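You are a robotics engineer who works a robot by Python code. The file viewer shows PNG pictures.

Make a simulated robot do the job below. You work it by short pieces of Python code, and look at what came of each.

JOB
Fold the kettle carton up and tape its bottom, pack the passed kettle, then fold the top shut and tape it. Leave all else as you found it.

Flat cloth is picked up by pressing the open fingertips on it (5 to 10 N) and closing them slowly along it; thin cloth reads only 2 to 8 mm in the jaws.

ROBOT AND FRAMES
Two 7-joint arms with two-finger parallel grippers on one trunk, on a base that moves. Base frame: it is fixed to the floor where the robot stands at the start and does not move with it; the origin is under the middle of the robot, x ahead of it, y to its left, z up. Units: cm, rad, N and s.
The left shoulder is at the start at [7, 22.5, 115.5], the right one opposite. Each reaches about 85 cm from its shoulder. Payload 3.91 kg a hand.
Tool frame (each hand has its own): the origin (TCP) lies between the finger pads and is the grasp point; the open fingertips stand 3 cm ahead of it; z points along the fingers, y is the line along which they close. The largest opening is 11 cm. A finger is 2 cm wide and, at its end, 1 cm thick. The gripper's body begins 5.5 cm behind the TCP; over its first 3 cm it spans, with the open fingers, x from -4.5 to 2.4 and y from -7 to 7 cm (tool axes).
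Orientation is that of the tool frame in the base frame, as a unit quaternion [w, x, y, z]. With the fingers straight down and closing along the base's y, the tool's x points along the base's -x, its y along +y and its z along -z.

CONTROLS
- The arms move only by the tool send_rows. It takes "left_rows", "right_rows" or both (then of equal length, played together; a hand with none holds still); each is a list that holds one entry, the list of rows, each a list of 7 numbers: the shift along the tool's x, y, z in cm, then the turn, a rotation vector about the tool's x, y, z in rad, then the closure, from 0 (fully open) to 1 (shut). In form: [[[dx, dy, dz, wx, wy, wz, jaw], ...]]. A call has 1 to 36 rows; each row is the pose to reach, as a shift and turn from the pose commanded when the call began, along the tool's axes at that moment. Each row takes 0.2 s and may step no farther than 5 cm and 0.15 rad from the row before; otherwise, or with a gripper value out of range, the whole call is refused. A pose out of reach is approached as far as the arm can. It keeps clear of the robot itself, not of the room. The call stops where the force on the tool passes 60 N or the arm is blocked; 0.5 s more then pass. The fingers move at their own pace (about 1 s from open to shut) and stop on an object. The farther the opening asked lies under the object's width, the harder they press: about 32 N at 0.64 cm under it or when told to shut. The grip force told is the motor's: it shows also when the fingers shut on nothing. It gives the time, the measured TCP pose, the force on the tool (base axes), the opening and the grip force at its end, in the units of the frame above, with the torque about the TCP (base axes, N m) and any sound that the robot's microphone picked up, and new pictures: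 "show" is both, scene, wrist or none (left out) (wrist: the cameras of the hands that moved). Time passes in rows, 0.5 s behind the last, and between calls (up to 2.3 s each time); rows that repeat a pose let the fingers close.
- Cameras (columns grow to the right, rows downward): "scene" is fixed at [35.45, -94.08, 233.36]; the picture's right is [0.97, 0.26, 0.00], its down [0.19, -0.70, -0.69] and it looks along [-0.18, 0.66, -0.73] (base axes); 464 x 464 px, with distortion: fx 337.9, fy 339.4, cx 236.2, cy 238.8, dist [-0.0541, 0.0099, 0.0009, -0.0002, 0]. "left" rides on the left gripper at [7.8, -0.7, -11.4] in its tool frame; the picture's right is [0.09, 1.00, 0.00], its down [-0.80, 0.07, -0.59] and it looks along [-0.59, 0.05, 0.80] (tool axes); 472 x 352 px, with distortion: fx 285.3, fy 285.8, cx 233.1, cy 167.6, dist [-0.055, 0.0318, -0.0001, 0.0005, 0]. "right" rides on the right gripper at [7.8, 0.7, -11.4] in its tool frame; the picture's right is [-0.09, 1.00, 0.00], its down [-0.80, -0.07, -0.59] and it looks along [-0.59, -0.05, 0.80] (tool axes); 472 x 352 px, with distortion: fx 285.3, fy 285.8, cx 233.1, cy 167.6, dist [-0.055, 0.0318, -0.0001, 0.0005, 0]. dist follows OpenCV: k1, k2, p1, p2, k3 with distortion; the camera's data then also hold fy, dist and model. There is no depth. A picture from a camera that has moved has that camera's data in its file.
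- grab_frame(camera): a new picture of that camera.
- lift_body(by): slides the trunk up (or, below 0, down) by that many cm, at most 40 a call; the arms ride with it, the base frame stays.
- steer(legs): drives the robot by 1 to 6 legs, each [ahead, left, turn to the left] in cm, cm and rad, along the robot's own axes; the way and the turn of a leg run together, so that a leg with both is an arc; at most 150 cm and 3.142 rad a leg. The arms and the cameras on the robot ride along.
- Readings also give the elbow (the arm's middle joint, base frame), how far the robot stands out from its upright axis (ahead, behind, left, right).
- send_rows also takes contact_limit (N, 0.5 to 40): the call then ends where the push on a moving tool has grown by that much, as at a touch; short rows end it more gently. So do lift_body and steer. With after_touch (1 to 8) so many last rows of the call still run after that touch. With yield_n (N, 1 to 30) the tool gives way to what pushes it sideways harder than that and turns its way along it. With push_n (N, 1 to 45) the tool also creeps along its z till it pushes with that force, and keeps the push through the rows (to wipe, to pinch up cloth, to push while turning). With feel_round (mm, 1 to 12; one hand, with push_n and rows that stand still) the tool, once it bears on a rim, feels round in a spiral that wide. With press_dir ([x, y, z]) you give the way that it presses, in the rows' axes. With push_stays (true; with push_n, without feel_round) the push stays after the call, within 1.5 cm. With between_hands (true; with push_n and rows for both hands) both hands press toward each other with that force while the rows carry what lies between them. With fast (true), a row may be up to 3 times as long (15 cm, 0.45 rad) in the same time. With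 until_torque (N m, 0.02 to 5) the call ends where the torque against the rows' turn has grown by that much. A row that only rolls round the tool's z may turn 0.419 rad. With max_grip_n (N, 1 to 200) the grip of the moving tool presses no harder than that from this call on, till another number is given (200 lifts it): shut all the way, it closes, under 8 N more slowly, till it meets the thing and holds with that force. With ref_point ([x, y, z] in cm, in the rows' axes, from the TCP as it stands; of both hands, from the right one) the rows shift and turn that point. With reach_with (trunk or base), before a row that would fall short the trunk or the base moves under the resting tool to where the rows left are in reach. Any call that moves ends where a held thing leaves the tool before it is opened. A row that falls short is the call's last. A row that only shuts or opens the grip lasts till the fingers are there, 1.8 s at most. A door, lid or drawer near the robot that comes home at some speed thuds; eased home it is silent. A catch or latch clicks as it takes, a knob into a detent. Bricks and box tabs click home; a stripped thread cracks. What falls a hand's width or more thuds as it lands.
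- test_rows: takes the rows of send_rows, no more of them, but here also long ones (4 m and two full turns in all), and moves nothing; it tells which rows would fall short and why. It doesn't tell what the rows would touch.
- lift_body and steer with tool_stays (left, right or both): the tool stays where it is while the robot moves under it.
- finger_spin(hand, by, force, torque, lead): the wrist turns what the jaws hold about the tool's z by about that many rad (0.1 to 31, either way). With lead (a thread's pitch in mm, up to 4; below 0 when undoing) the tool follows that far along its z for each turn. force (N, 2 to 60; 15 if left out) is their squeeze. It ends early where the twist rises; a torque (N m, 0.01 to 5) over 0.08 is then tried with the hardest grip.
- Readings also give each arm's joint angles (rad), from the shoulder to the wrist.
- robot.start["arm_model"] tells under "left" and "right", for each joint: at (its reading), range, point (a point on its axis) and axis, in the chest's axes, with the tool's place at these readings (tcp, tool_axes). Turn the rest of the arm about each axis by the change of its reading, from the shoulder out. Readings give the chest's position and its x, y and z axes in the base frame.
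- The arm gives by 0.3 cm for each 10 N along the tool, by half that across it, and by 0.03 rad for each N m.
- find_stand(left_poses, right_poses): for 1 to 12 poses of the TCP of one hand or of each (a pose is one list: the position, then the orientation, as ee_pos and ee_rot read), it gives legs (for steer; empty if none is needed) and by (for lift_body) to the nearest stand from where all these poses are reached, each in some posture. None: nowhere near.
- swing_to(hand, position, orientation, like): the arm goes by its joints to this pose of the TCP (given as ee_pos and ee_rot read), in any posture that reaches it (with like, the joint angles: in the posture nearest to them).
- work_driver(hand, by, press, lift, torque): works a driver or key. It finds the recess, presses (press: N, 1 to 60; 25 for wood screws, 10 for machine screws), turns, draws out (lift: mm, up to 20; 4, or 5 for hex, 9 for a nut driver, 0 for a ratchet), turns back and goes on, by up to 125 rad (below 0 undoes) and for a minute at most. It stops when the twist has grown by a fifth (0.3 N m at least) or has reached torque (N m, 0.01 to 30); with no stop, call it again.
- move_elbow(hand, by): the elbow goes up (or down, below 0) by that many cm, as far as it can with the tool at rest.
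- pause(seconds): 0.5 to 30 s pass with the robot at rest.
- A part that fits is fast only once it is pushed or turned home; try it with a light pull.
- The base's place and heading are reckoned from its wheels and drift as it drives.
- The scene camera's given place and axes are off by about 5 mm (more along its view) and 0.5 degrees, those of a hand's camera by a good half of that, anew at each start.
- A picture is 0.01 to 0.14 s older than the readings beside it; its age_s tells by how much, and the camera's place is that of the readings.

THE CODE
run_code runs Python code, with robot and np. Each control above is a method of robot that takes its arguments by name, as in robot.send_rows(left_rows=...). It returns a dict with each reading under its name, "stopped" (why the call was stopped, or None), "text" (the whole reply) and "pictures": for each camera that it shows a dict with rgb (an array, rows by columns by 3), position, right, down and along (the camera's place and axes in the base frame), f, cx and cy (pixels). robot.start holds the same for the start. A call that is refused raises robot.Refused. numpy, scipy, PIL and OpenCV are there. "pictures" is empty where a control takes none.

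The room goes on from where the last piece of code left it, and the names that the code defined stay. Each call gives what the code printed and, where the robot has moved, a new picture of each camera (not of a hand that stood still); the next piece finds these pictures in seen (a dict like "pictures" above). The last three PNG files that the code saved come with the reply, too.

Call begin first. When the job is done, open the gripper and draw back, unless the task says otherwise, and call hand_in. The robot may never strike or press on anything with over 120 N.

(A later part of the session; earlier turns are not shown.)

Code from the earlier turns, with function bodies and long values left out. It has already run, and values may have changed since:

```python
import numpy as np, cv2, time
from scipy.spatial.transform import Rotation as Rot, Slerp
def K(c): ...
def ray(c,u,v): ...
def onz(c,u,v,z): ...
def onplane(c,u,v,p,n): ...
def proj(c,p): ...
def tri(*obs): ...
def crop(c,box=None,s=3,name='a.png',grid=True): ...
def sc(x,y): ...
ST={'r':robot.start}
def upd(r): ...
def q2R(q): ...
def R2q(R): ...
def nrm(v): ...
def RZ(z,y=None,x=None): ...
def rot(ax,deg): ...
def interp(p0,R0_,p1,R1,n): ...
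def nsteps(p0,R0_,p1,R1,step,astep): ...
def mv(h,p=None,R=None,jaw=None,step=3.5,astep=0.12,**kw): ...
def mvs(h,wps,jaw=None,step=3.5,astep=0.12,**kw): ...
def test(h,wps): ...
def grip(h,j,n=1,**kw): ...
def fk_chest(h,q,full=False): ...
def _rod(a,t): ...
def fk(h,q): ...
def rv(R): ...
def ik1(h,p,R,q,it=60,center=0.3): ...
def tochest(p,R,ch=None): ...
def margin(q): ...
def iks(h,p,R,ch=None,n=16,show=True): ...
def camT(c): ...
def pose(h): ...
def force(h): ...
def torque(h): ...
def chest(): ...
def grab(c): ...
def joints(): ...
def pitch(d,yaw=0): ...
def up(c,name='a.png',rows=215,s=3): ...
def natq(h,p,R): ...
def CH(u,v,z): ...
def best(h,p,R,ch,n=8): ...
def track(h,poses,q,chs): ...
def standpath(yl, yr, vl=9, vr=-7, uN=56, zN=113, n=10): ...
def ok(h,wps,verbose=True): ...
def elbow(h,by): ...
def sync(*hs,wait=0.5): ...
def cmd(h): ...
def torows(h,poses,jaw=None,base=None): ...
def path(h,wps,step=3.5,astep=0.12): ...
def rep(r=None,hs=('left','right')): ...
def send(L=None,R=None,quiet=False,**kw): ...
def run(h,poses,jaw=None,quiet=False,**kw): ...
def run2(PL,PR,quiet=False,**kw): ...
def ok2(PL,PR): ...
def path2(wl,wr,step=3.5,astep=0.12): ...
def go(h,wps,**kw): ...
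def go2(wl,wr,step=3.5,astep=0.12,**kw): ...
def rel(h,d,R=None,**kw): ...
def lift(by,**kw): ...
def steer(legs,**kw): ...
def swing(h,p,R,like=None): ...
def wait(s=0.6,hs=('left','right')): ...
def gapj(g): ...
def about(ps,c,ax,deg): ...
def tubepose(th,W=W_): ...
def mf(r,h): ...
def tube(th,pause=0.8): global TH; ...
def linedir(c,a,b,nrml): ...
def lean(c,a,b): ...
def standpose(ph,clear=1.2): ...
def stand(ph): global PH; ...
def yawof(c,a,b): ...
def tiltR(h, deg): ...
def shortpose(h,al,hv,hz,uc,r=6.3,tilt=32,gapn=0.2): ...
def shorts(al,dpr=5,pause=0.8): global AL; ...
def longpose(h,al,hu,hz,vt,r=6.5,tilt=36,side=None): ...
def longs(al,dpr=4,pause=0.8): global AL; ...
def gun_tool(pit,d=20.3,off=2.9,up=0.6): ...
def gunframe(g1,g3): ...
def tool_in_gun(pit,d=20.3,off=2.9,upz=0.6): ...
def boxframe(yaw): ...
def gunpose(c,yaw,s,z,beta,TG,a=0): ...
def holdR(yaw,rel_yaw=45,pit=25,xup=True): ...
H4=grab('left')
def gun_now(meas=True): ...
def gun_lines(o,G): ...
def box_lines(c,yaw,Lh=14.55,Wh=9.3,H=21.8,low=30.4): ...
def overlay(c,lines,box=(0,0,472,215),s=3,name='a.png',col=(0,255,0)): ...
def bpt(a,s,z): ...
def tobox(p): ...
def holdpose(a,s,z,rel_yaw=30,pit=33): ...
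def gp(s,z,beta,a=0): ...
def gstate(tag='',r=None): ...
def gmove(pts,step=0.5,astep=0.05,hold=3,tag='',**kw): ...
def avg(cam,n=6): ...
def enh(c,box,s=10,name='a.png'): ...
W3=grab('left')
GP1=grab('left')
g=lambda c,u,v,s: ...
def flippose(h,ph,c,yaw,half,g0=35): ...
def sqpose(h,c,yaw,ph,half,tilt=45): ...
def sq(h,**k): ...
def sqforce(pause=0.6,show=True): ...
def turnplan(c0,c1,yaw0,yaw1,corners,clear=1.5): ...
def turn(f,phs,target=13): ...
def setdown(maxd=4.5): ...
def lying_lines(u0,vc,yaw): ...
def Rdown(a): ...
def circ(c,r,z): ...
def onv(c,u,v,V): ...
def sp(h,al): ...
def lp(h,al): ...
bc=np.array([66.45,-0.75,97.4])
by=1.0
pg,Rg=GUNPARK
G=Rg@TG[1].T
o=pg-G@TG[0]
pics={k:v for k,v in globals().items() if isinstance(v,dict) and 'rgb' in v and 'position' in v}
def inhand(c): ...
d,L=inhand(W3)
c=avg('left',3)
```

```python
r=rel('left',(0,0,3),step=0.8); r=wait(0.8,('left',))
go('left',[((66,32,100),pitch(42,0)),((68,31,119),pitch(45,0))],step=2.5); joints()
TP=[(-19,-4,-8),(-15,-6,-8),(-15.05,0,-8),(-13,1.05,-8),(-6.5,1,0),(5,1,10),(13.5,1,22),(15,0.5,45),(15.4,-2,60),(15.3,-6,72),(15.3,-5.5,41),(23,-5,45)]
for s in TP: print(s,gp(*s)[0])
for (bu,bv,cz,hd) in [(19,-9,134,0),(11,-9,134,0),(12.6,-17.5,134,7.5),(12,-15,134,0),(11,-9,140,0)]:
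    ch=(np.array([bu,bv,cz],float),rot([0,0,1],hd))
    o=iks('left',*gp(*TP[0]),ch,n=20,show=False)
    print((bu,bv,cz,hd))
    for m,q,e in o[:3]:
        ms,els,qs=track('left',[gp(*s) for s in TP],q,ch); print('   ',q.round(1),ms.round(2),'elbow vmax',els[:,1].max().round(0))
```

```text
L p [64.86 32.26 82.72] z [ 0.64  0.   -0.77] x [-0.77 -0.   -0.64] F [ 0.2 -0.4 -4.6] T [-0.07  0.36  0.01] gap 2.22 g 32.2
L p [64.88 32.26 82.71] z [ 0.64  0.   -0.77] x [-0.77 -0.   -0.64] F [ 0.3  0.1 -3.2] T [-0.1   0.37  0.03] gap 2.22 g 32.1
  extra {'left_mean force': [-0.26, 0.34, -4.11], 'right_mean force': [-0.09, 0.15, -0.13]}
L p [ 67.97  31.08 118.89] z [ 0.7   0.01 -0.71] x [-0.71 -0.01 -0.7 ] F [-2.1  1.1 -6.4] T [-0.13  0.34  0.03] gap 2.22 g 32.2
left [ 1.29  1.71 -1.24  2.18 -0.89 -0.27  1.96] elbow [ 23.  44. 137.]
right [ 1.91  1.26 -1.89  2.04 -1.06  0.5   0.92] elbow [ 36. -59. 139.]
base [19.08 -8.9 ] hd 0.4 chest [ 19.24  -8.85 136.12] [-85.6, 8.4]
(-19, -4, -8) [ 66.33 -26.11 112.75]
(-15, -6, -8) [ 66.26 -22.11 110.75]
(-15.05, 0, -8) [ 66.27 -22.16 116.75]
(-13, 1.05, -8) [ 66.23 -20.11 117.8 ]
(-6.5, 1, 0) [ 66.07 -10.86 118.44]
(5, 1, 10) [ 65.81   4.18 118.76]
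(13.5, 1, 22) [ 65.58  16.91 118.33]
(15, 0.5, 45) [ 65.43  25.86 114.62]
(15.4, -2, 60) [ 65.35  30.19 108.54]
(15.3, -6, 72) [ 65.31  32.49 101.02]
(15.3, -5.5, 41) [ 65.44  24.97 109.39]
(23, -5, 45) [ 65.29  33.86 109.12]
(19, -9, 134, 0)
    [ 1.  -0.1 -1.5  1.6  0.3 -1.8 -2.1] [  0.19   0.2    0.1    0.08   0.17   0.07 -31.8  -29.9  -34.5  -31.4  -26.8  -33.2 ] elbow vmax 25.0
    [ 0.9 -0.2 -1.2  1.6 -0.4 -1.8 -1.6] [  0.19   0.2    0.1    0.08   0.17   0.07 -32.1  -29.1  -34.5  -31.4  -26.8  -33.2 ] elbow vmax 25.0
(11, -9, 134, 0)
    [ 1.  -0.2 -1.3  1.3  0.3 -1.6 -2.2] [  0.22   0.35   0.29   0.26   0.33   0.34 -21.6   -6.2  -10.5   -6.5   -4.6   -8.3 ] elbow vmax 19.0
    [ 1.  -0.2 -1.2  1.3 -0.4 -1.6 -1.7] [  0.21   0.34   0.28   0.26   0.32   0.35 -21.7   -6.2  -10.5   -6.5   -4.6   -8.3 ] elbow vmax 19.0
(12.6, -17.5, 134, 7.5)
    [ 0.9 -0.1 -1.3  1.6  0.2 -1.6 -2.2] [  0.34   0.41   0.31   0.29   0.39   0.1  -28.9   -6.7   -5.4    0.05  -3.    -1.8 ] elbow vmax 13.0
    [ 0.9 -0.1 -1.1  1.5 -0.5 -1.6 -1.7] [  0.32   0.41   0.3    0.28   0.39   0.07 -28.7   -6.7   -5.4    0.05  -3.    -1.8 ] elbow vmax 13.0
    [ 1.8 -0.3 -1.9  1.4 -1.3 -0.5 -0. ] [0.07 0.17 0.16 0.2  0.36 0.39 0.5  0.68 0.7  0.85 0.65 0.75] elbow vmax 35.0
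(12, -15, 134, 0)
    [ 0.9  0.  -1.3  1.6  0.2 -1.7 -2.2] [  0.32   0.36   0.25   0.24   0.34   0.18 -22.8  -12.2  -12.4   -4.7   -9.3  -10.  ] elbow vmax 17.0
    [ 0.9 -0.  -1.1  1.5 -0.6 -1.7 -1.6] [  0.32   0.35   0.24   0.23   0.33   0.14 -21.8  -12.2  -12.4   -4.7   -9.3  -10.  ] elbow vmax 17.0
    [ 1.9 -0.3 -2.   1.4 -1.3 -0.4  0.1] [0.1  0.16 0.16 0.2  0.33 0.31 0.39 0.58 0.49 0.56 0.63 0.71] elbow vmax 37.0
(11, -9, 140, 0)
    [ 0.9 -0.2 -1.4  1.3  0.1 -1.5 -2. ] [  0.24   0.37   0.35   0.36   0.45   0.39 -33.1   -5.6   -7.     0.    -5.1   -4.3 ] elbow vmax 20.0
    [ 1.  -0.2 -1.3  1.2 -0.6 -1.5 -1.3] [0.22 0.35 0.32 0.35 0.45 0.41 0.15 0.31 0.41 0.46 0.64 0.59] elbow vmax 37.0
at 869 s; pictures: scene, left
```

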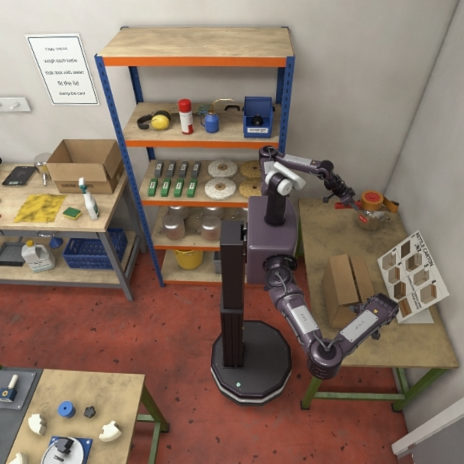

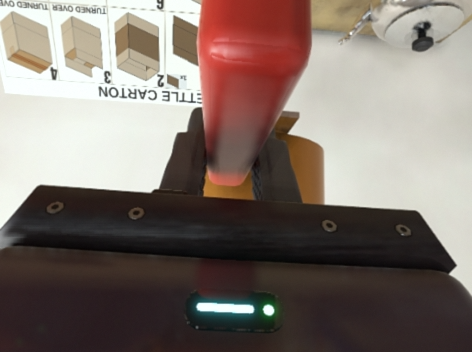

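```python
q0=np.array([1.8,-0.3,-1.9,1.4,-1.3,-0.5,0.]); qr=np.array(ST['r']['right_joint angles'])
for (bu,bv,cz,hd) in [(12.6,-17.5,134,7.5),(11,-9,134,0),(11,-14,134,0),(11,-14,139,0),(11,-17,139,0),(14,-15,139,0),(9,-14,137,0)]:
    ch=(np.array([bu,bv,cz],float),rot([0,0,1],hd))
    ms,els,qs=track('left',[gp(*s) for s in TP],q0,ch); print((bu,bv,cz,hd),ms.round(2),'elbow',els[0].round(0),els[:,1].max().round(0))
    print('     R',best('right',*holdpose(0,7,-1),ch),best('right',*holdpose(-6.6,5,-1,15),ch))
```

```text
(12.6, -17.5, 134, 7.5) [0.07 0.17 0.16 0.2  0.36 0.39 0.5  0.68 0.7  0.85 0.65 0.75] elbow [ 46.  -7. 141.] 35.0
     R [(0.53, [1.0, 0.1, -1.7, 1.4, -0.0, -1.0, -1.7], [48.0, -38.0, 118.0]), (0.08, [0.1, -0.3, -0.7, 1.4, 0.5, -0.7, 2.9], [26.0, -28.0, 106.0])] [(0.44, [0.9, 0.0, -1.8, 1.5, 0.6, -1.3, -2.0], [45.0, -35.0, 115.0]), (0.42, [1.1, 0.0, -1.8, 1.5, -0.4, -1.4, -1.1], [48.0, -34.0, 120.0])]
(11, -9, 134, 0) [-1.5   0.06  0.05  0.11  0.26  0.38  0.36  0.57  0.58  0.62  0.59  0.8 ] elbow [ 44.  -0. 136.] 43.0
     R [(0.64, [0.8, 0.2, -1.4, 1.5, 0.0, -0.8, -2.1], [39.0, -37.0, 114.0]), (0.59, [1.2, 0.2, -1.9, 1.5, -0.1, -0.8, -1.4], [46.0, -35.0, 124.0])] [(0.59, [0.9, 0.2, -1.8, 1.7, 0.5, -1.2, -2.1], [40.0, -36.0, 114.0]), (0.18, [-0.0, -0.2, -0.9, 1.6, 0.8, -0.6, 2.8], [18.0, -24.0, 105.0])]
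(11, -14, 134, 0) [0.09 0.15 0.14 0.19 0.32 0.35 0.41 0.6  0.54 0.62 0.65 0.73] elbow [ 45.  -3. 141.] 38.0
     R [(0.48, [1.0, 0.1, -1.6, 1.4, -0.0, -0.9, -1.8], [43.0, -37.0, 117.0]), (0.07, [0.2, -0.3, -0.7, 1.4, 0.3, -0.7, 2.9], [23.0, -26.0, 107.0])] [(0.36, [1.2, -0.0, -1.9, 1.5, -0.4, -1.2, -1.0], [45.0, -34.0, 122.0]), (0.09, [0.1, -0.3, -1.0, 1.5, 0.9, -0.6, 2.9], [20.0, -26.0, 106.0])]
(11, -14, 139, 0) [0.09 0.12 0.08 0.14 0.31 0.37 0.44 0.58 0.57 0.54 0.6  0.7 ] elbow [ 46.  -1. 139.] 38.0
     R [(0.44, [0.9, 0.0, -1.7, 1.2, 0.1, -0.8, -1.9], [41.0, -36.0, 120.0]), (0.05, [0.1, -0.3, -0.7, 1.2, 0.3, -0.5, 2.9], [23.0, -25.0, 112.0])] [(0.4, [0.7, -0.0, -1.7, 1.4, 0.6, -1.1, -2.2], [38.0, -35.0, 117.0])]
(11, -17, 139, 0) [0.13 0.17 0.13 0.18 0.36 0.36 0.48 0.57 0.56 0.49 0.51 0.63] elbow [ 47.  -3. 142.] 35.0
     R [(0.33, [0.8, -0.1, -1.5, 1.1, 0.2, -0.7, -2.1], [39.0, -36.0, 118.0]), (0.0, [0.2, -0.4, -0.7, 1.1, 0.3, -0.5, 3.0], [25.0, -27.0, 113.0])] [(0.3, [0.9, -0.1, -1.9, 1.3, 0.2, -1.2, -1.6], [41.0, -35.0, 121.0]), (0.01, [0.1, -0.4, -1.0, 1.2, 0.8, -0.5, 3.0], [20.0, -27.0, 112.0])]
(14, -15, 139, 0) [0.09 0.12 0.12 0.17 0.32 0.26 0.35 0.48 0.42 0.41 0.57 0.66] elbow [ 48.  -4. 143.] 37.0
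     R [(0.43, [0.8, 0.0, -1.6, 1.3, 0.2, -0.8, -2.0], [42.0, -37.0, 118.0]), (0.07, [0.1, -0.3, -0.7, 1.3, 0.4, -0.5, 2.9], [24.0, -27.0, 111.0])] [(0.36, [0.8, -0.0, -1.9, 1.4, 0.6, -1.2, -2.0], [42.0, -35.0, 118.0]), (0.28, [1.1, -0.1, -2.0, 1.4, -0.3, -1.3, -1.0], [47.0, -32.0, 125.0])]
(9, -14, 137, 0) [0.11 0.14 0.09 0.14 0.31 0.43 0.49 0.65 0.64 0.64 0.64 0.73] elbow [ 44.  -1. 138.] 38.0
     R [(0.43, [1.0, 0.0, -1.7, 1.2, -0.0, -0.8, -1.7], [41.0, -36.0, 121.0]), (0.04, [0.2, -0.4, -0.6, 1.2, 0.3, -0.6, 3.0], [23.0, -25.0, 110.0])] [(0.41, [0.8, 0.0, -1.7, 1.4, 0.5, -1.1, -2.0], [37.0, -35.0, 116.0]), (0.4, [1.0, -0.0, -1.8, 1.4, 0.0, -1.2, -1.5], [41.0, -35.0, 121.0])]
at 869 s; pictures: none, as the robot has not moved
```

```python
steer([[-8,-5,0]]); joints()
Rflat=pitch(45,0); pt=np.array([63,28,121.])
go('left',[(pt,Rflat)])
for a in (60,100):
    go('left',[(pt,Rflat@rot([0,0,1],a))],astep=0.14); joints(); print('roller',gun_now()[0])
```

```text
L p [ 59.77  25.62 119.29] z [ 0.71  0.01 -0.71] x [-0.71 -0.   -0.71] F [-0.3  0.6 -4.7] T [-0.08  0.37 -0.01] gap 2.22 g 32.4
R p [ 53.81 -33.52 116.07] z [ 0.    0.58 -0.82] x [-0.   -0.82 -0.58] F [-0.2  0.2 -0.4] T [ 0.01 -0.01  0.01] gap 8.93 g 0.1
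left [ 1.3   1.72 -1.23  2.18 -0.89 -0.27  1.96] elbow [ 15.  38. 138.]
right [ 1.92  1.27 -1.89  2.04 -1.06  0.51  0.92] elbow [ 29. -65. 139.]
base [ 10.79 -13.98] hd 0.63 chest [ 11.22 -14.25 136.01] [-85.6, 8.4]
L p [ 63.    27.79 121.11] z [ 0.71 -0.   -0.71] x [-0.71  0.   -0.71] F [-0.5 -0.4 -4. ] T [-0.07  0.36  0.02] gap 2.22 g 32.2
L p [ 63.23  28.19 120.98] z [ 0.71  0.   -0.71] x [-0.35  0.87 -0.35] F [ 0.   0.  -4.2] T [0.19 0.3  0.  ] gap 2.22 g 32.1
left [ 1.26  1.64 -1.14  2.03 -0.94 -0.21  0.85] elbow [ 18.  38. 137.]
right [ 1.92  1.27 -1.89  2.04 -1.06  0.51  0.92] elbow [ 29. -65. 139.]
base [ 10.79 -13.99] hd 0.63 chest [ 11.18 -14.33 135.98] [-85.6, 8.4]
roller [ 75.8   13.42 114.75]
L p [ 63.07  28.07 121.1 ] z [ 0.71 -0.   -0.71] x [0.13 0.98 0.12] F [-0.6 -0.1 -4.2] T [ 0.25  0.2  -0.03] gap 2.22 g 32.4
left [ 1.24  1.63 -1.1   2.02 -0.94 -0.21  0.15] elbow [ 18.  38. 137.]
right [ 1.92  1.27 -1.89  2.04 -1.06  0.51  0.92] elbow [ 29. -65. 139.]
base [ 10.79 -13.99] hd 0.63 chest [ 11.16 -14.34 135.98] [-85.6, 8.4]
roller [ 68.1   13.86 107.39]
at 876 s; pictures: scene, right, left
```

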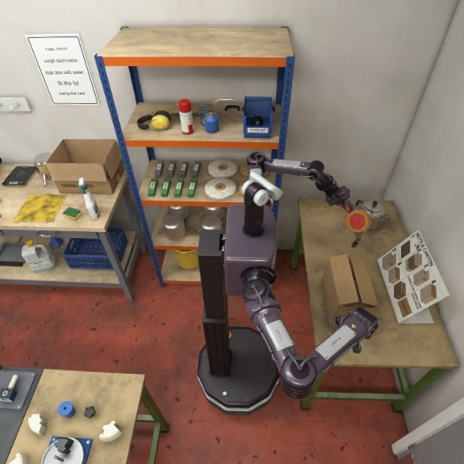

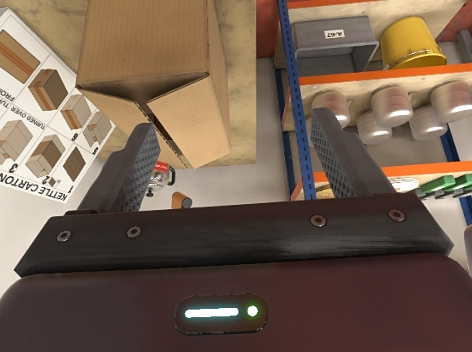

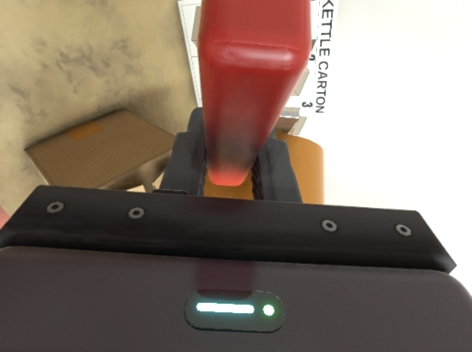

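```python
go('left',[((65,28,126),Rflat@rot([0,0,1],140))],astep=0.14)
go('left',[gp(25,9,0)],astep=0.14); joints(); gstate()
wps=[gp(0,10,-4),gp(-21,9,-8)]+[gp(*s) for s in TP]
print(ok('left',wps))
```

```text
L p [ 64.84  28.07 125.83] z [ 0.71  0.   -0.71] x [0.54 0.64 0.54] F [-0.1  0.3 -5.4] T [0.24 0.09 0.03] gap 2.22 g 32.2
L p [ 65.46  20.49 126.49] z [ 0.77  0.01 -0.64] x [0.64 0.01 0.77] F [ 0.2 -0.7 -4. ] T [0.04 0.07 0.01] gap 2.22 g 31.6
left [ 1.36  1.43 -1.04  2.09 -1.14 -0.38 -1.03] elbow [ 23.  38. 136.]
right [ 1.91  1.27 -1.89  2.04 -1.06  0.51  0.92] elbow [ 29. -65. 139.]
base [ 10.79 -13.99] hd 0.63 chest [ 11.35 -14.24 136.23] [-85.6, 8.4]
 roller [ 0.   24.74  9.03] beta 0.3 F [ 0.1 -0.7  0. ] Ta 0.04 gap 2.22 | FR [-0.1  0.1  0.9] 
TEST: left hand would fall short: row 6 (row 6: the arm would meet the robot's body; short by 1.1 cm and 0.0 rad; another posture of the arm reaches the last pose; with reach_with the robot looks for a place from which the rows are in reach)
False
at 880 s; pictures: scene, left
```

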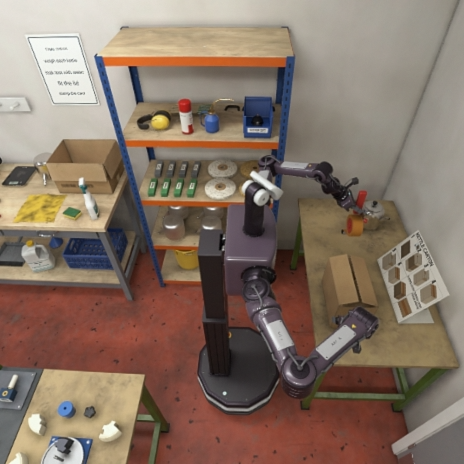

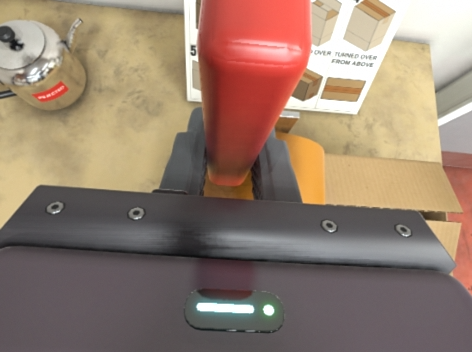

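```python
go('right',[((66,-22,116),tiltR('right',25))]); U1=avg('right',3); crop(U1,(80,0,400,215),3,'a.png')
go('right',[((56,-20,116),rot([0,0,1],-20)@tiltR('right',25))]); U2=avg('right',3); crop(U2,(80,0,400,215),3,'b.png'); joints()
overlay(U1,box_lines(bc,by,H=21.5,low=21.5),(80,0,400,215),3,'c.png')
```

```text
R p [ 66.33 -22.1  116.13] z [-0.    0.42 -0.91] x [ 0.   -0.91 -0.42] F [0.2 0.3 0.3] T [ 0.02 -0.   -0.03] gap 8.93 g 0.1
R p [ 56.25 -20.33 116.01] z [ 0.14  0.4  -0.91] x [-0.31 -0.85 -0.42] F [0.1 0.2 0.4] T [-0.02 -0.01 -0.01] gap 8.93 g 0.1
left [ 1.37  1.42 -1.03  2.09 -1.15 -0.38 -1.02] elbow [ 24.  38. 135.]
right [ 1.85  0.81 -1.75  2.06 -1.06  0.15  1.67] elbow [ 40. -57. 142.]
base [ 10.79 -13.99] hd 0.63 chest [ 11.41 -14.03 135.97] [-85.6, 8.4]
at 883 s; pictures: scene, right, a.png, b.png, c.png
```

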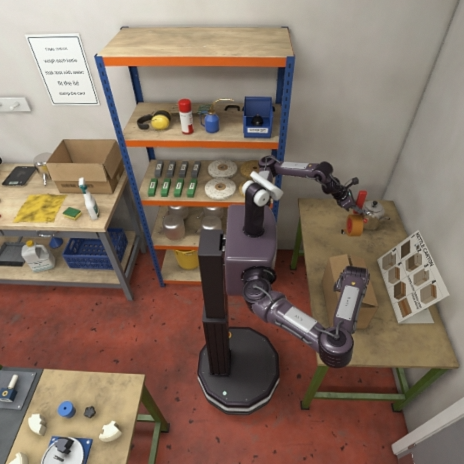

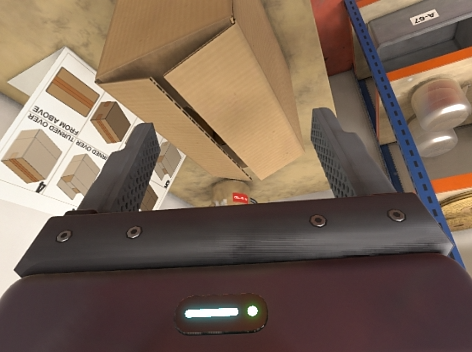

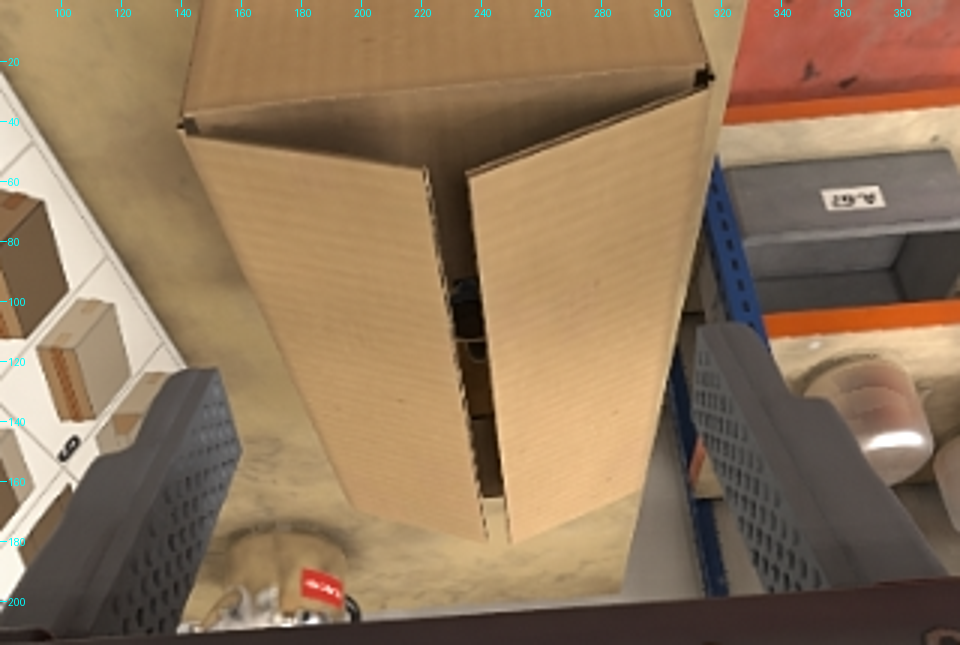

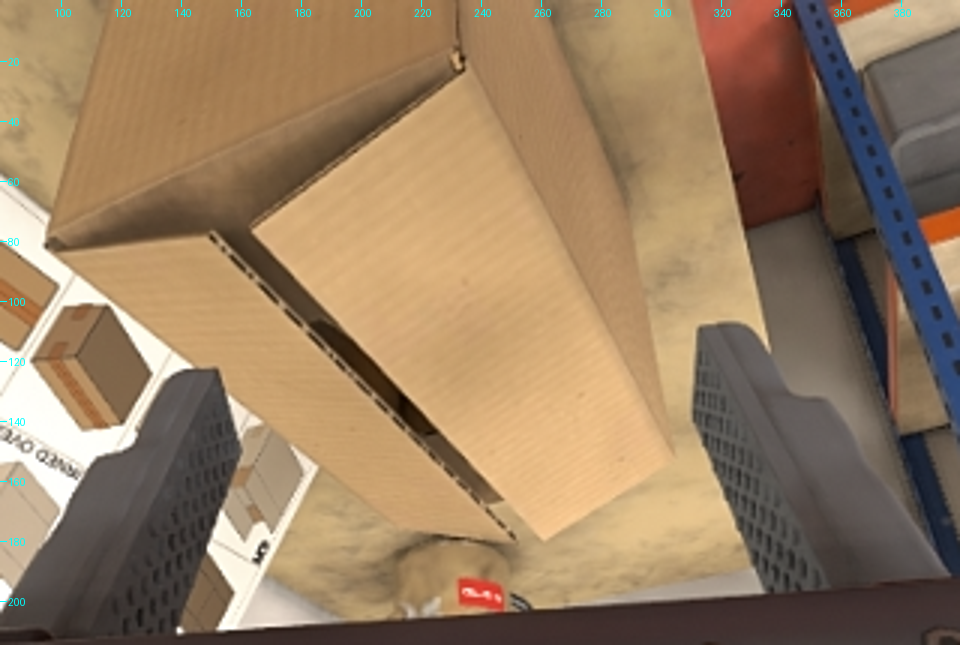

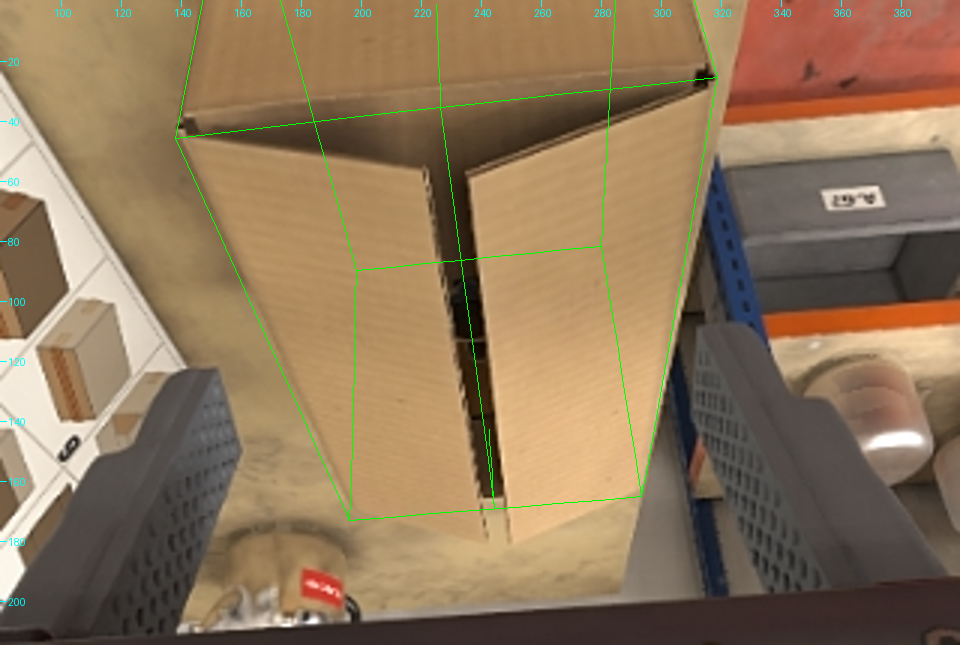

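```python
P={}
for n,a,b in [('nL',(292.5,163),(304,151.5)),('fL',(197,168),(211,175)),('fR',(142,45),(98,84)),('nR',(315,29.5),(234.5,25)),('tnL',(249.5,180.5),(261.5,179.5)),('tfL',(241,180),(250.5,179.5)),('tnR',(236,58),(163.5,76)),('tfR',(221,55.5),(150,77.5))]:
    P[n],e=tri((U1,*a),(U2,*b)); print(n,P[n],e,'| z-fixed',onz(U1,*a,100.2 if n[0]=='t' else 97.2))
mL=(P['tnL']+P['tfL'])/2; mR=(P['tnR']+P['tfR'])/2; print(mL,mR,(mL+mR)/2,np.degrees(np.arctan2(-(mL-mR)[0],(mL-mR)[1])))
print(holdpose(0,7,6), ok('right',[holdpose(0,7,9),holdpose(0,7,-1)]))
```

```text
nL [56.99 13.7  96.74] [0.14, 0.14] | z-fixed [57.11 13.14 97.2 ]
fL [75.01 12.26 97.35] [0.07, 0.07] | z-fixed [75.03 12.38 97.2 ]
fR [ 75.64 -15.03  97.28] [0.04, 0.04] | z-fixed [ 75.66 -15.02  97.2 ]
nR [ 57.72 -14.94  97.46] [0.12, 0.12] | z-fixed [ 57.65 -14.89  97.2 ]
tnL [65.38 13.78 99.98] [0.08, 0.08] | z-fixed [ 65.38  13.12 100.2 ]
tfL [ 66.9   12.09 100.46] [0.02, 0.02] | z-fixed [ 66.92  12.66 100.2 ]
tnR [ 65.9  -14.81 100.43] [0.07, 0.07] | z-fixed [ 65.9  -14.71 100.2 ]
tfR [ 67.33 -15.19 100.32] [0.07, 0.07] | z-fixed [ 67.33 -15.18 100.2 ]
[ 66.14  12.93 100.22] [ 66.62 -15.   100.38] [ 66.38  -1.03 100.3 ] 0.9816239319885591
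(array([ 64.64,   5.23, 105.87]), array([[ 0.47,  0.52,  0.72],
       [ 0.28, -0.86,  0.43],
       [ 0.84, -0.  , -0.54]])) True
at 883 s; pictures: scene
```

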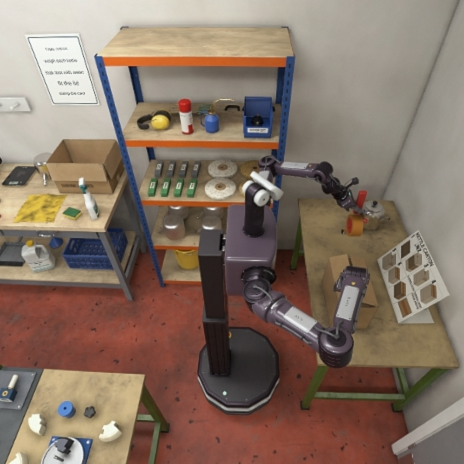

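```python
bc=np.array([66.4,-0.85,97.4]); by=1.0
Rh=holdpose(0,7,0)[1]; p0,R0_=cmd('right')
Rmid=R0_@Rot.from_rotvec(0.5*Rot.from_matrix(R0_.T@Rh).as_rotvec()).as_matrix(); print(Rot.from_matrix(R0_.T@Rh).as_rotvec())
go('right',[((56,-13,115),Rmid)],astep=0.14); joints()
go('right',[holdpose(-10,-1,9)],astep=0.14); joints()
print(ok('left',[gp(0,8,-4),gp(-21,7,-8)]+[gp(*s) for s in TP[:4]]))
```

```text
[ 0.71  0.6  -2.46]
R p [ 56.07 -12.97 115.15] z [ 0.52  0.19 -0.83] x [ 0.65 -0.72  0.24] F [-0.2  0.1 -0.5] T [-0.02  0.03 -0.01] gap 8.93 g 0.0
left [ 1.36  1.42 -1.04  2.09 -1.15 -0.38 -1.02] elbow [ 24.  38. 135.]
right [ 2.02  0.35 -1.91  2.12 -1.1  -0.32  0.95] elbow [ 44. -45. 148.]
base [ 10.79 -13.99] hd 0.63 chest [ 11.26 -14.08 136.09] [-85.6, 8.4]
R p [ 54.92  -2.98 109.05] z [ 0.72  0.43 -0.54] x [0.47 0.28 0.84] F [-0.7 -0.9  0.9] T [0.   0.01 0.01] gap 8.93 g 0.1
left [ 1.36  1.42 -1.04  2.09 -1.15 -0.39 -1.02] elbow [ 24.  38. 136.]
right [ 2.02 -0.13 -2.26  2.03 -0.66 -0.89 -0.08] elbow [ 45. -31. 148.]
base [ 10.79 -13.99] hd 0.63 chest [ 11.4  -13.89 136.04] [-85.6, 8.4]
TEST: left hand would fall short: row 5, 6, 7, 8, 9, 10, 11 (row 5: the arm would meet the other arm; short by 7.2 cm and 0.035 rad; the last pose is in reach with the trunk moved by -20.0 cm; with reach_with the robot looks for a place from which the rows are in reach)
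False
at 888 s; pictures: scene, right
```

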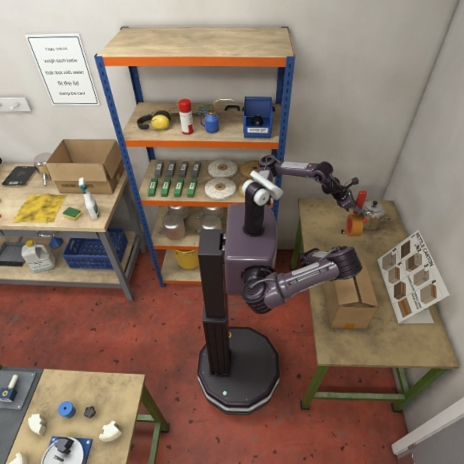

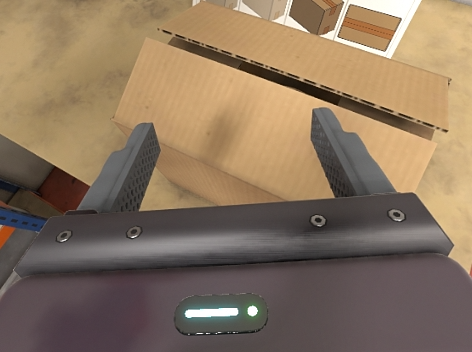

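```python
elbow('right',-30); sync('right'); rep(); joints()
print(ok('left',[gp(0,8,-4),gp(-21,7,-8)]+[gp(*s) for s in TP[:4]]))
```

```text
right [ 0.86  0.44 -1.5   2.06  0.   -1.18 -1.96] elbow [ 40. -47. 118.]
L p [ 65.4   20.63 126.34] z [ 0.77  0.01 -0.64] x [0.64 0.01 0.77] F [ 0.8 -0.3 -4.9] T [0.09 0.02 0.01] gap 2.22 g 32.2
R p [ 54.94  -2.92 109.14] z [ 0.72  0.44 -0.55] x [0.47 0.28 0.84] F [-1.2  0.5 -0.7] T [ 0.01 -0.03 -0.03] gap 8.93 g 0.1
left [ 1.36  1.42 -1.04  2.09 -1.15 -0.38 -1.02] elbow [ 23.  38. 136.]
right [ 0.87  0.44 -1.5   2.06  0.01 -1.18 -1.95] elbow [ 40. -47. 118.]
base [ 10.79 -13.99] hd 0.63 chest [ 11.24 -13.94 135.96] [-85.6, 8.4]
TEST: left hand would fall short: row 6 (row 6: the arm would meet the robot's body; short by 1.2 cm and 0.0 rad; another posture of the arm reaches the last pose; with reach_with the robot looks for a place from which the rows are in reach)
False
at 891 s; pictures: scene
```

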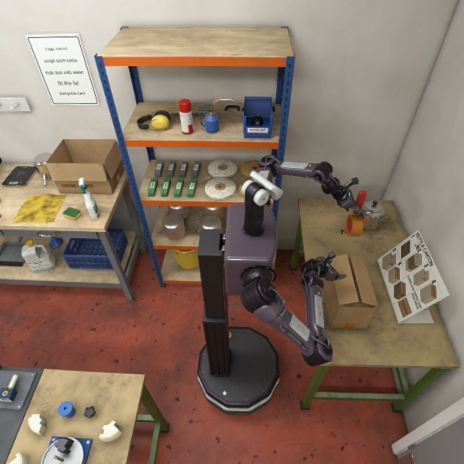

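```python
for s0,z0 in [(-19,6),(-18,6),(-18,5)]:
    print(s0,z0,ok('left',[gp(0,7,-4),gp(-12,z0,-8),gp(s0,z0,-8),gp(s0,-6,-8),gp(-15,-6,-8),gp(-15,0,-8),gp(-13,1,-8)]))
c=avg('scene',3); crop(c,(310,180,400,270),10,'c.png')
```

```text
-19 6 True
-18 6 True
-18 5 True
at 891 s; pictures: scene, c.png
```

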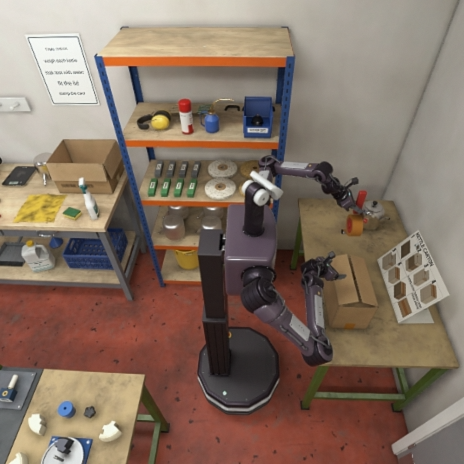

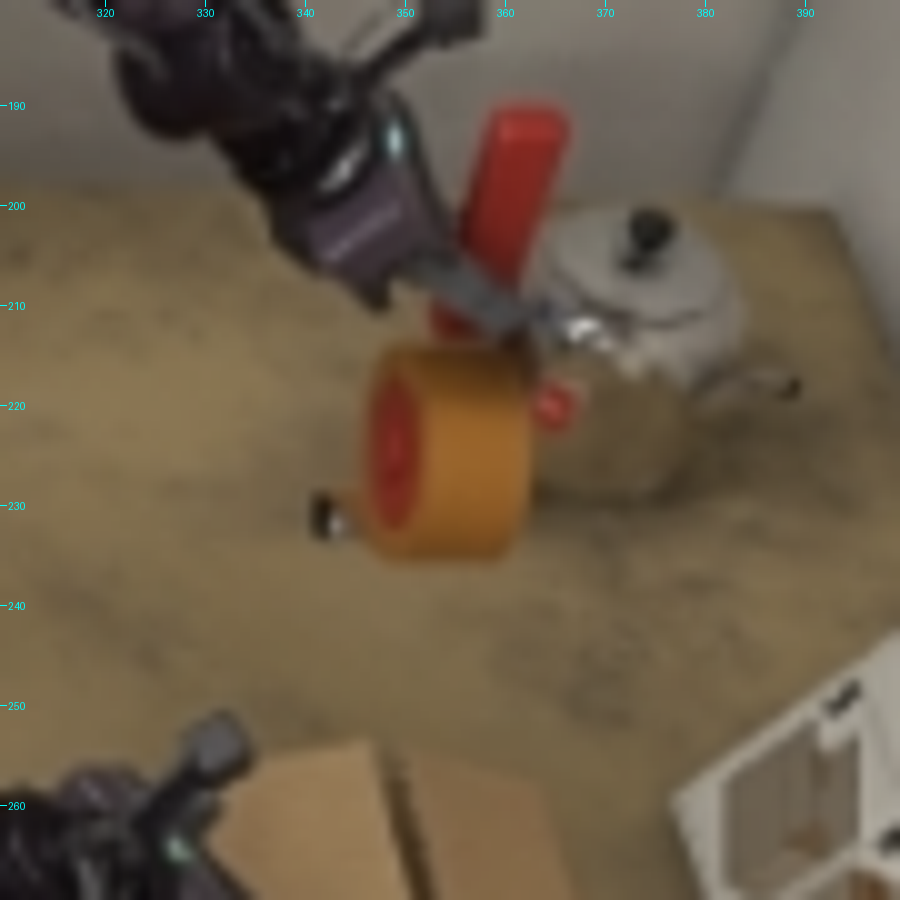

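```python
go('left',[gp(8,7.5,-4)],step=2.5); joints(); gstate()
cR=avg('right',2); overlay(cR,gun_lines(*gun_now()),(0,0,472,215),2,'b.png')
go('left',[gp(-12,6.5,-8),gp(-19,6,-8)],step=2.0); joints(); gstate()
print(ok('right',[holdpose(0,7,7),holdpose(0,7,-1)]))
```

```text
L p [ 65.65   2.07 124.79] z [ 0.76  0.06 -0.64] x [ 0.64 -0.04  0.76] F [ 0.7  0.8 -4.3] T [ 0.05  0.05 -0.03] gap 2.22 g 32.2
left [ 1.77  0.8  -1.51  2.09 -1.47 -0.63 -0.36] elbow [ 39.  28. 141.]
right [ 0.87  0.44 -1.51  2.06  0.02 -1.18 -1.96] elbow [ 40. -47. 118.]
base [ 10.79 -13.99] hd 0.63 chest [ 11.3  -14.19 136.14] [-85.6, 8.4]
 roller [-0.18  7.85  7.63] beta -3.8 F [ 0.7  0.8 -0.3] Ta 0.05 gap 2.22 | FR [-0.2 -0.1 -0.1] 
L p [ 66.1  -26.67 122.7 ] z [ 0.77  0.1  -0.63] x [ 0.64 -0.1   0.76] F [ 0.1  0.4 -4.7] T [0.03 0.01 0.  ] gap 2.22 g 32.1
left [ 2.08 -0.31 -1.9   1.36 -1.39 -0.29  0.03] elbow [ 42.  -2. 149.]
right [ 0.86  0.44 -1.5   2.06  0.02 -1.18 -1.96] elbow [ 39. -47. 118.]
base [ 10.79 -13.99] hd 0.63 chest [ 11.48 -14.35 136.04] [-85.6, 8.4]
 roller [ -0.1  -19.41   5.97] beta -8.2 F [ 0.1  0.4 -0.7] Ta 0.03 gap 2.22 | FR [ 0.1 -0.8 -0.8] 
True
at 898 s; pictures: scene, left, b.png
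```

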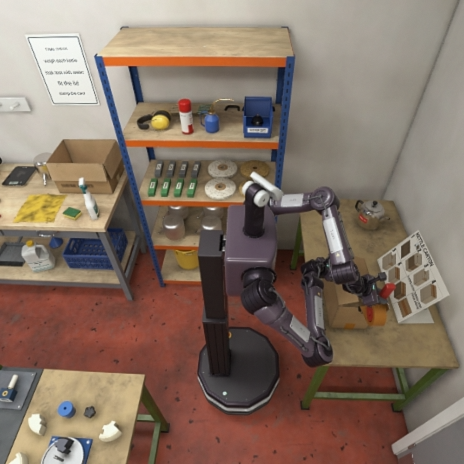

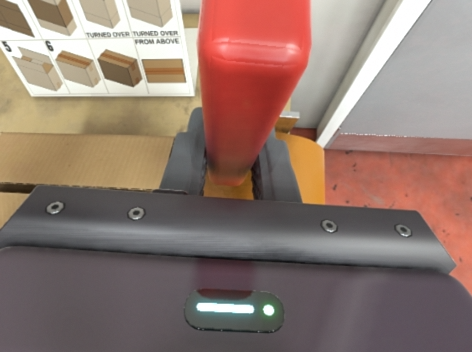

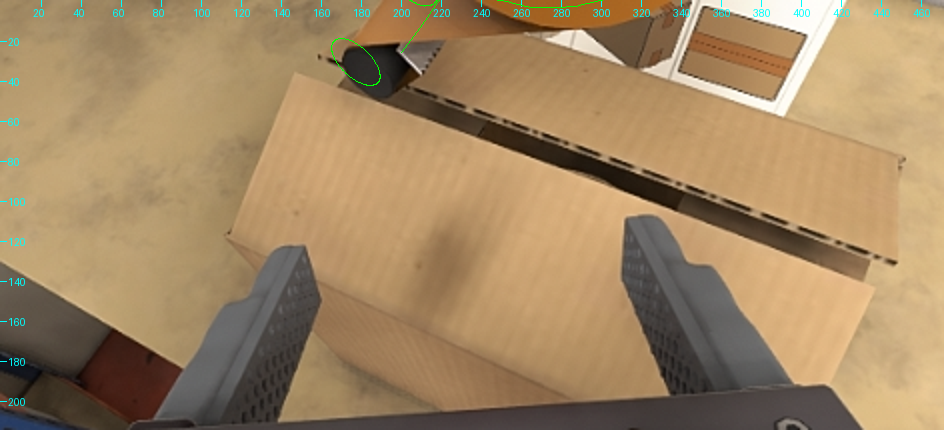

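```python
go('right',[holdpose(-2,5.5,7.5),holdpose(0,7,5)],step=2); joints()
for z in (2.5,1.0,0.2,-0.3,-0.6,-0.9,-1.1):
    go('right',[holdpose(0,7,z)],step=0.5,quiet=True); r=upd(robot.pause(seconds=0.7)); f=mf(r,'right'); p,R=pose('right')
    print(z,f,'tip',tobox(p+3*R[:,2]-R[:,0]))
    if f[2]>18: break
joints()
cR=avg('right',2); overlay(cR,box_lines(bc,by,H=21.5,low=21.5),(0,0,472,215),2,'b.png')
```

```text
R p [ 64.64   5.25 104.83] z [ 0.72  0.43 -0.54] x [0.46 0.28 0.84] F [-0.1 -0.5  0.1] T [-0.   -0.02  0.02] gap 8.93 g 0.0
left [ 2.08 -0.3  -1.9   1.36 -1.39 -0.29  0.03] elbow [ 43.  -2. 149.]
right [ 0.88  0.12 -1.43  1.5  -0.04 -0.95 -1.99] elbow [ 41. -38. 117.]
base [ 10.79 -13.99] hd 0.63 chest [ 11.46 -14.27 136.03] [-85.6, 8.4]
2.5 [0.43 0.29 2.4 ] tip [0.11 6.76 2.32]
1.0 [ 0.1  -0.02  4.75] tip [0.06 6.91 1.14]
0.2 [-0.28 -0.23  6.32] tip [-0.03  6.79  0.31]
-0.3 [-0.2  -0.42 10.39] tip [-0.02  6.9   0.04]
-0.6 [-0.26  0.13 14.79] tip [-0.    6.9   0.03]
-0.9 [-0.33 -0.56 20.82] tip [0.17 7.08 0.05]
left [ 2.08 -0.3  -1.9   1.36 -1.38 -0.29  0.03] elbow [ 43.  -2. 149.]
right [ 0.87  0.09 -1.57  1.38  0.11 -0.84 -1.99] elbow [ 41. -37. 117.]
base [ 10.79 -13.99] hd 0.63 chest [ 11.22 -14.41 136.  ] [-85.6, 8.4]
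at 909 s; pictures: scene, right, b.png
```

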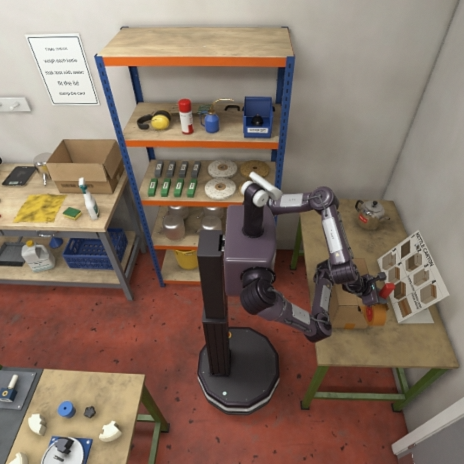

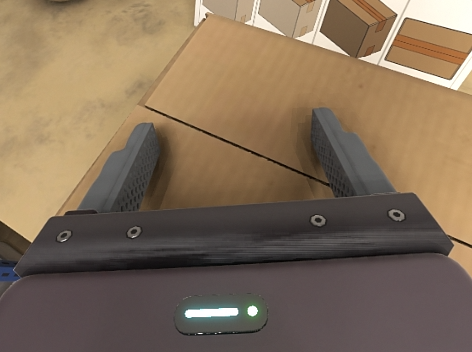

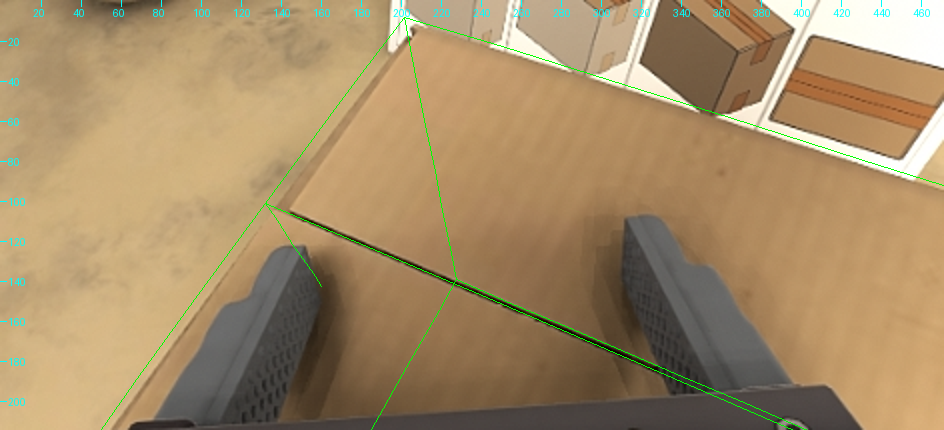

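```python
print(ok('left',[gp(-18.5,2,-8),gp(-18,-6,-8),gp(-15,-6,-8),gp(-15,0,-8),gp(-13,1,-8),gp(-6.5,1,0)]))
gmove([(-18.5,2,-8),(-17.8,-6,-8)],step=1.2,tag='down')
c=avg('scene',3); overlay(c,gun_lines(*gun_now()),(320,260,410,345),10,'c.png')
for s in (-16.6,-16.1,-15.7,-15.4,-15.1,-14.8):
    r,f=gmove([(s,-6,-8)],step=0.3,hold=4,tag=str(s))
    if f[1]<-3.5: break
S0c=s
```

```text
True
down roller [  0.11 -17.77  -5.82] beta -8.2 F [ 0.2 -0.   0. ] Ta 0.04 gap 2.22 | FR [ 0.3 -0.  19.9] 
-16.6 roller [  0.17 -16.57  -5.97] beta -8.2 F [ 0.1 -0.2 -0.3] Ta 0.01 gap 2.22 | FR [-0.2 -0.4 19.9] 
-16.1 roller [ -0.16 -16.08  -5.87] beta -8.2 F [ 0.1  0.2 -0.1] Ta 0.00 gap 2.22 | FR [-0.2 -0.1 19.8] 
-15.7 roller [ -0.07 -15.87  -5.87] beta -7.7 F [ 0.  -1.2 -0.2] Ta -0.25 gap 2.22 | FR [ 0.   0.9 19.9] 
-15.4 roller [ -0.05 -15.9   -5.98] beta -7.1 F [-0.1 -2.6 -0.4] Ta -0.52 gap 2.22 | FR [-0.   0.2 19.6] 
-15.1 roller [  0.01 -15.97  -6.15] beta -6.5 F [-0.2 -4.2  0.6] Ta -0.72 gap 2.22 | FR [-0.   0.3 19.8] {'heard': 'rip'}
at 919 s; pictures: scene, left, c.png
```

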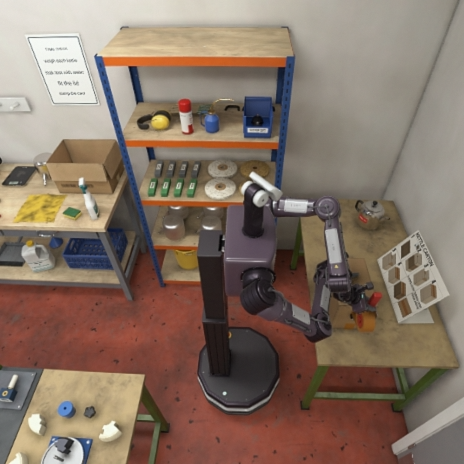

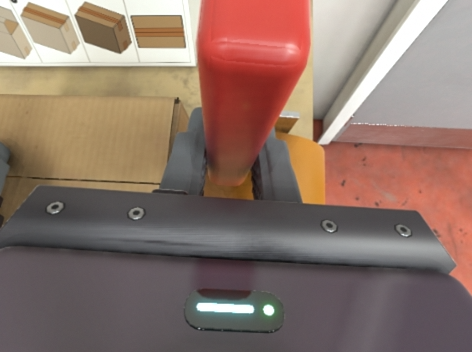

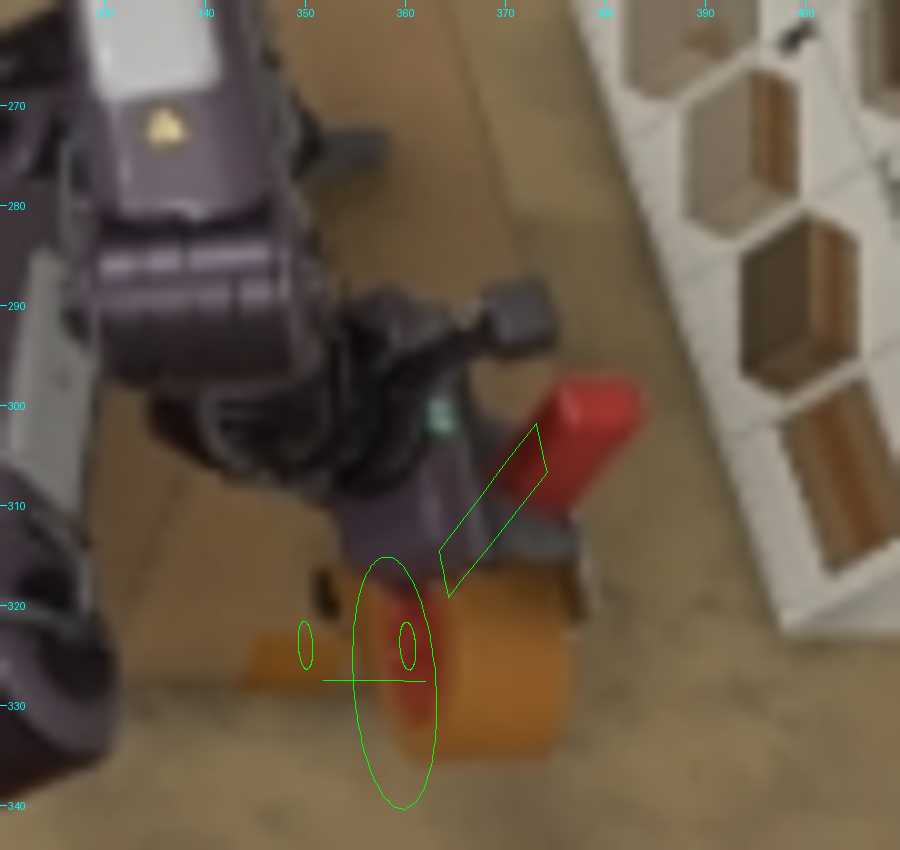

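```python
gmove([(-15.0,-6,-8)],step=0.3,hold=3,tag='press')
for s,z in [(-15.0,-5),(-15.0,-3.5),(-15.0,-2),(-15.05,-0.8),(-15.05,0),(-14.9,0.55),(-14.55,0.9),(-13.9,1.05),(-13,1.05)]:
    r,f=gmove([(s,z,-8)],step=0.35,hold=3,tag=str((s,z)))
    if np.linalg.norm(f)>20 or r.get('stopped'): print('halt'); break
c=avg('scene',3); crop(c,(320,260,410,345),10,'c.png')
```

```text
press roller [ -0.07 -15.9   -6.09] beta -6.3 F [-0.1 -4.5  0.1] Ta -0.86 gap 2.22 | FR [ 0.   0.6 19.7] 
(-15.0, -5) roller [  0.04 -15.83  -5.14] beta -6.3 F [-0.7 -4.2 -0.3] Ta -0.85 gap 2.22 | FR [ 0.2  0.1 20. ] 
(-15.0, -3.5) roller [  0.2  -15.93  -3.7 ] beta -6.2 F [-0.1 -4.6 -0.5] Ta -0.85 gap 2.22 | FR [ 0.2  0.1 19.9] {'heard': 'rip'}
(-15.0, -2) roller [ -0.03 -15.99  -2.08] beta -6.2 F [-0.1 -4.8 -1.2] Ta -0.92 gap 2.22 | FR [ 0.   0.1 20.1] 
(-15.05, -0.8) roller [ -0.03 -15.87  -0.87] beta -6.4 F [-0.3 -4.2 -0.8] Ta -0.81 gap 2.22 | FR [ 0.  -0.1 19.7] {'heard': 'rip'}
(-15.05, 0) roller [  0.05 -15.93  -0.12] beta -6.6 F [-0.  -4.3  0. ] Ta -0.78 gap 2.22 | FR [-0.1  0.  19.4] 
(-14.9, 0.55) roller [ -0.02 -15.36   0.6 ] beta -7.3 F [ 0.1 -2.7  2.9] Ta -0.38 gap 2.22 | FR [ 0.2 -0.1 19.4] {'heard': 'rip'}
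(-14.55, 0.9) roller [  0.06 -15.17   0.93] beta -6.8 F [-0.1 -4.2  1.4] Ta -0.62 gap 2.22 | FR [ 0.   0.5 19.7] 
(-13.9, 1.05) roller [ -0.02 -13.68   1.37] beta -8.7 F [-0.  -1.6  5.7] Ta 0.28 gap 2.22 | FR [-0.2 -0.4 19.4] 
(-13, 1.05) roller [ -0.08 -12.81   1.36] beta -8.8 F [-0.  -0.6  7.3] Ta 0.31 gap 2.22 | FR [-0.4  0.1 19.8]
at 932 s; pictures: scene, left, c.png
```

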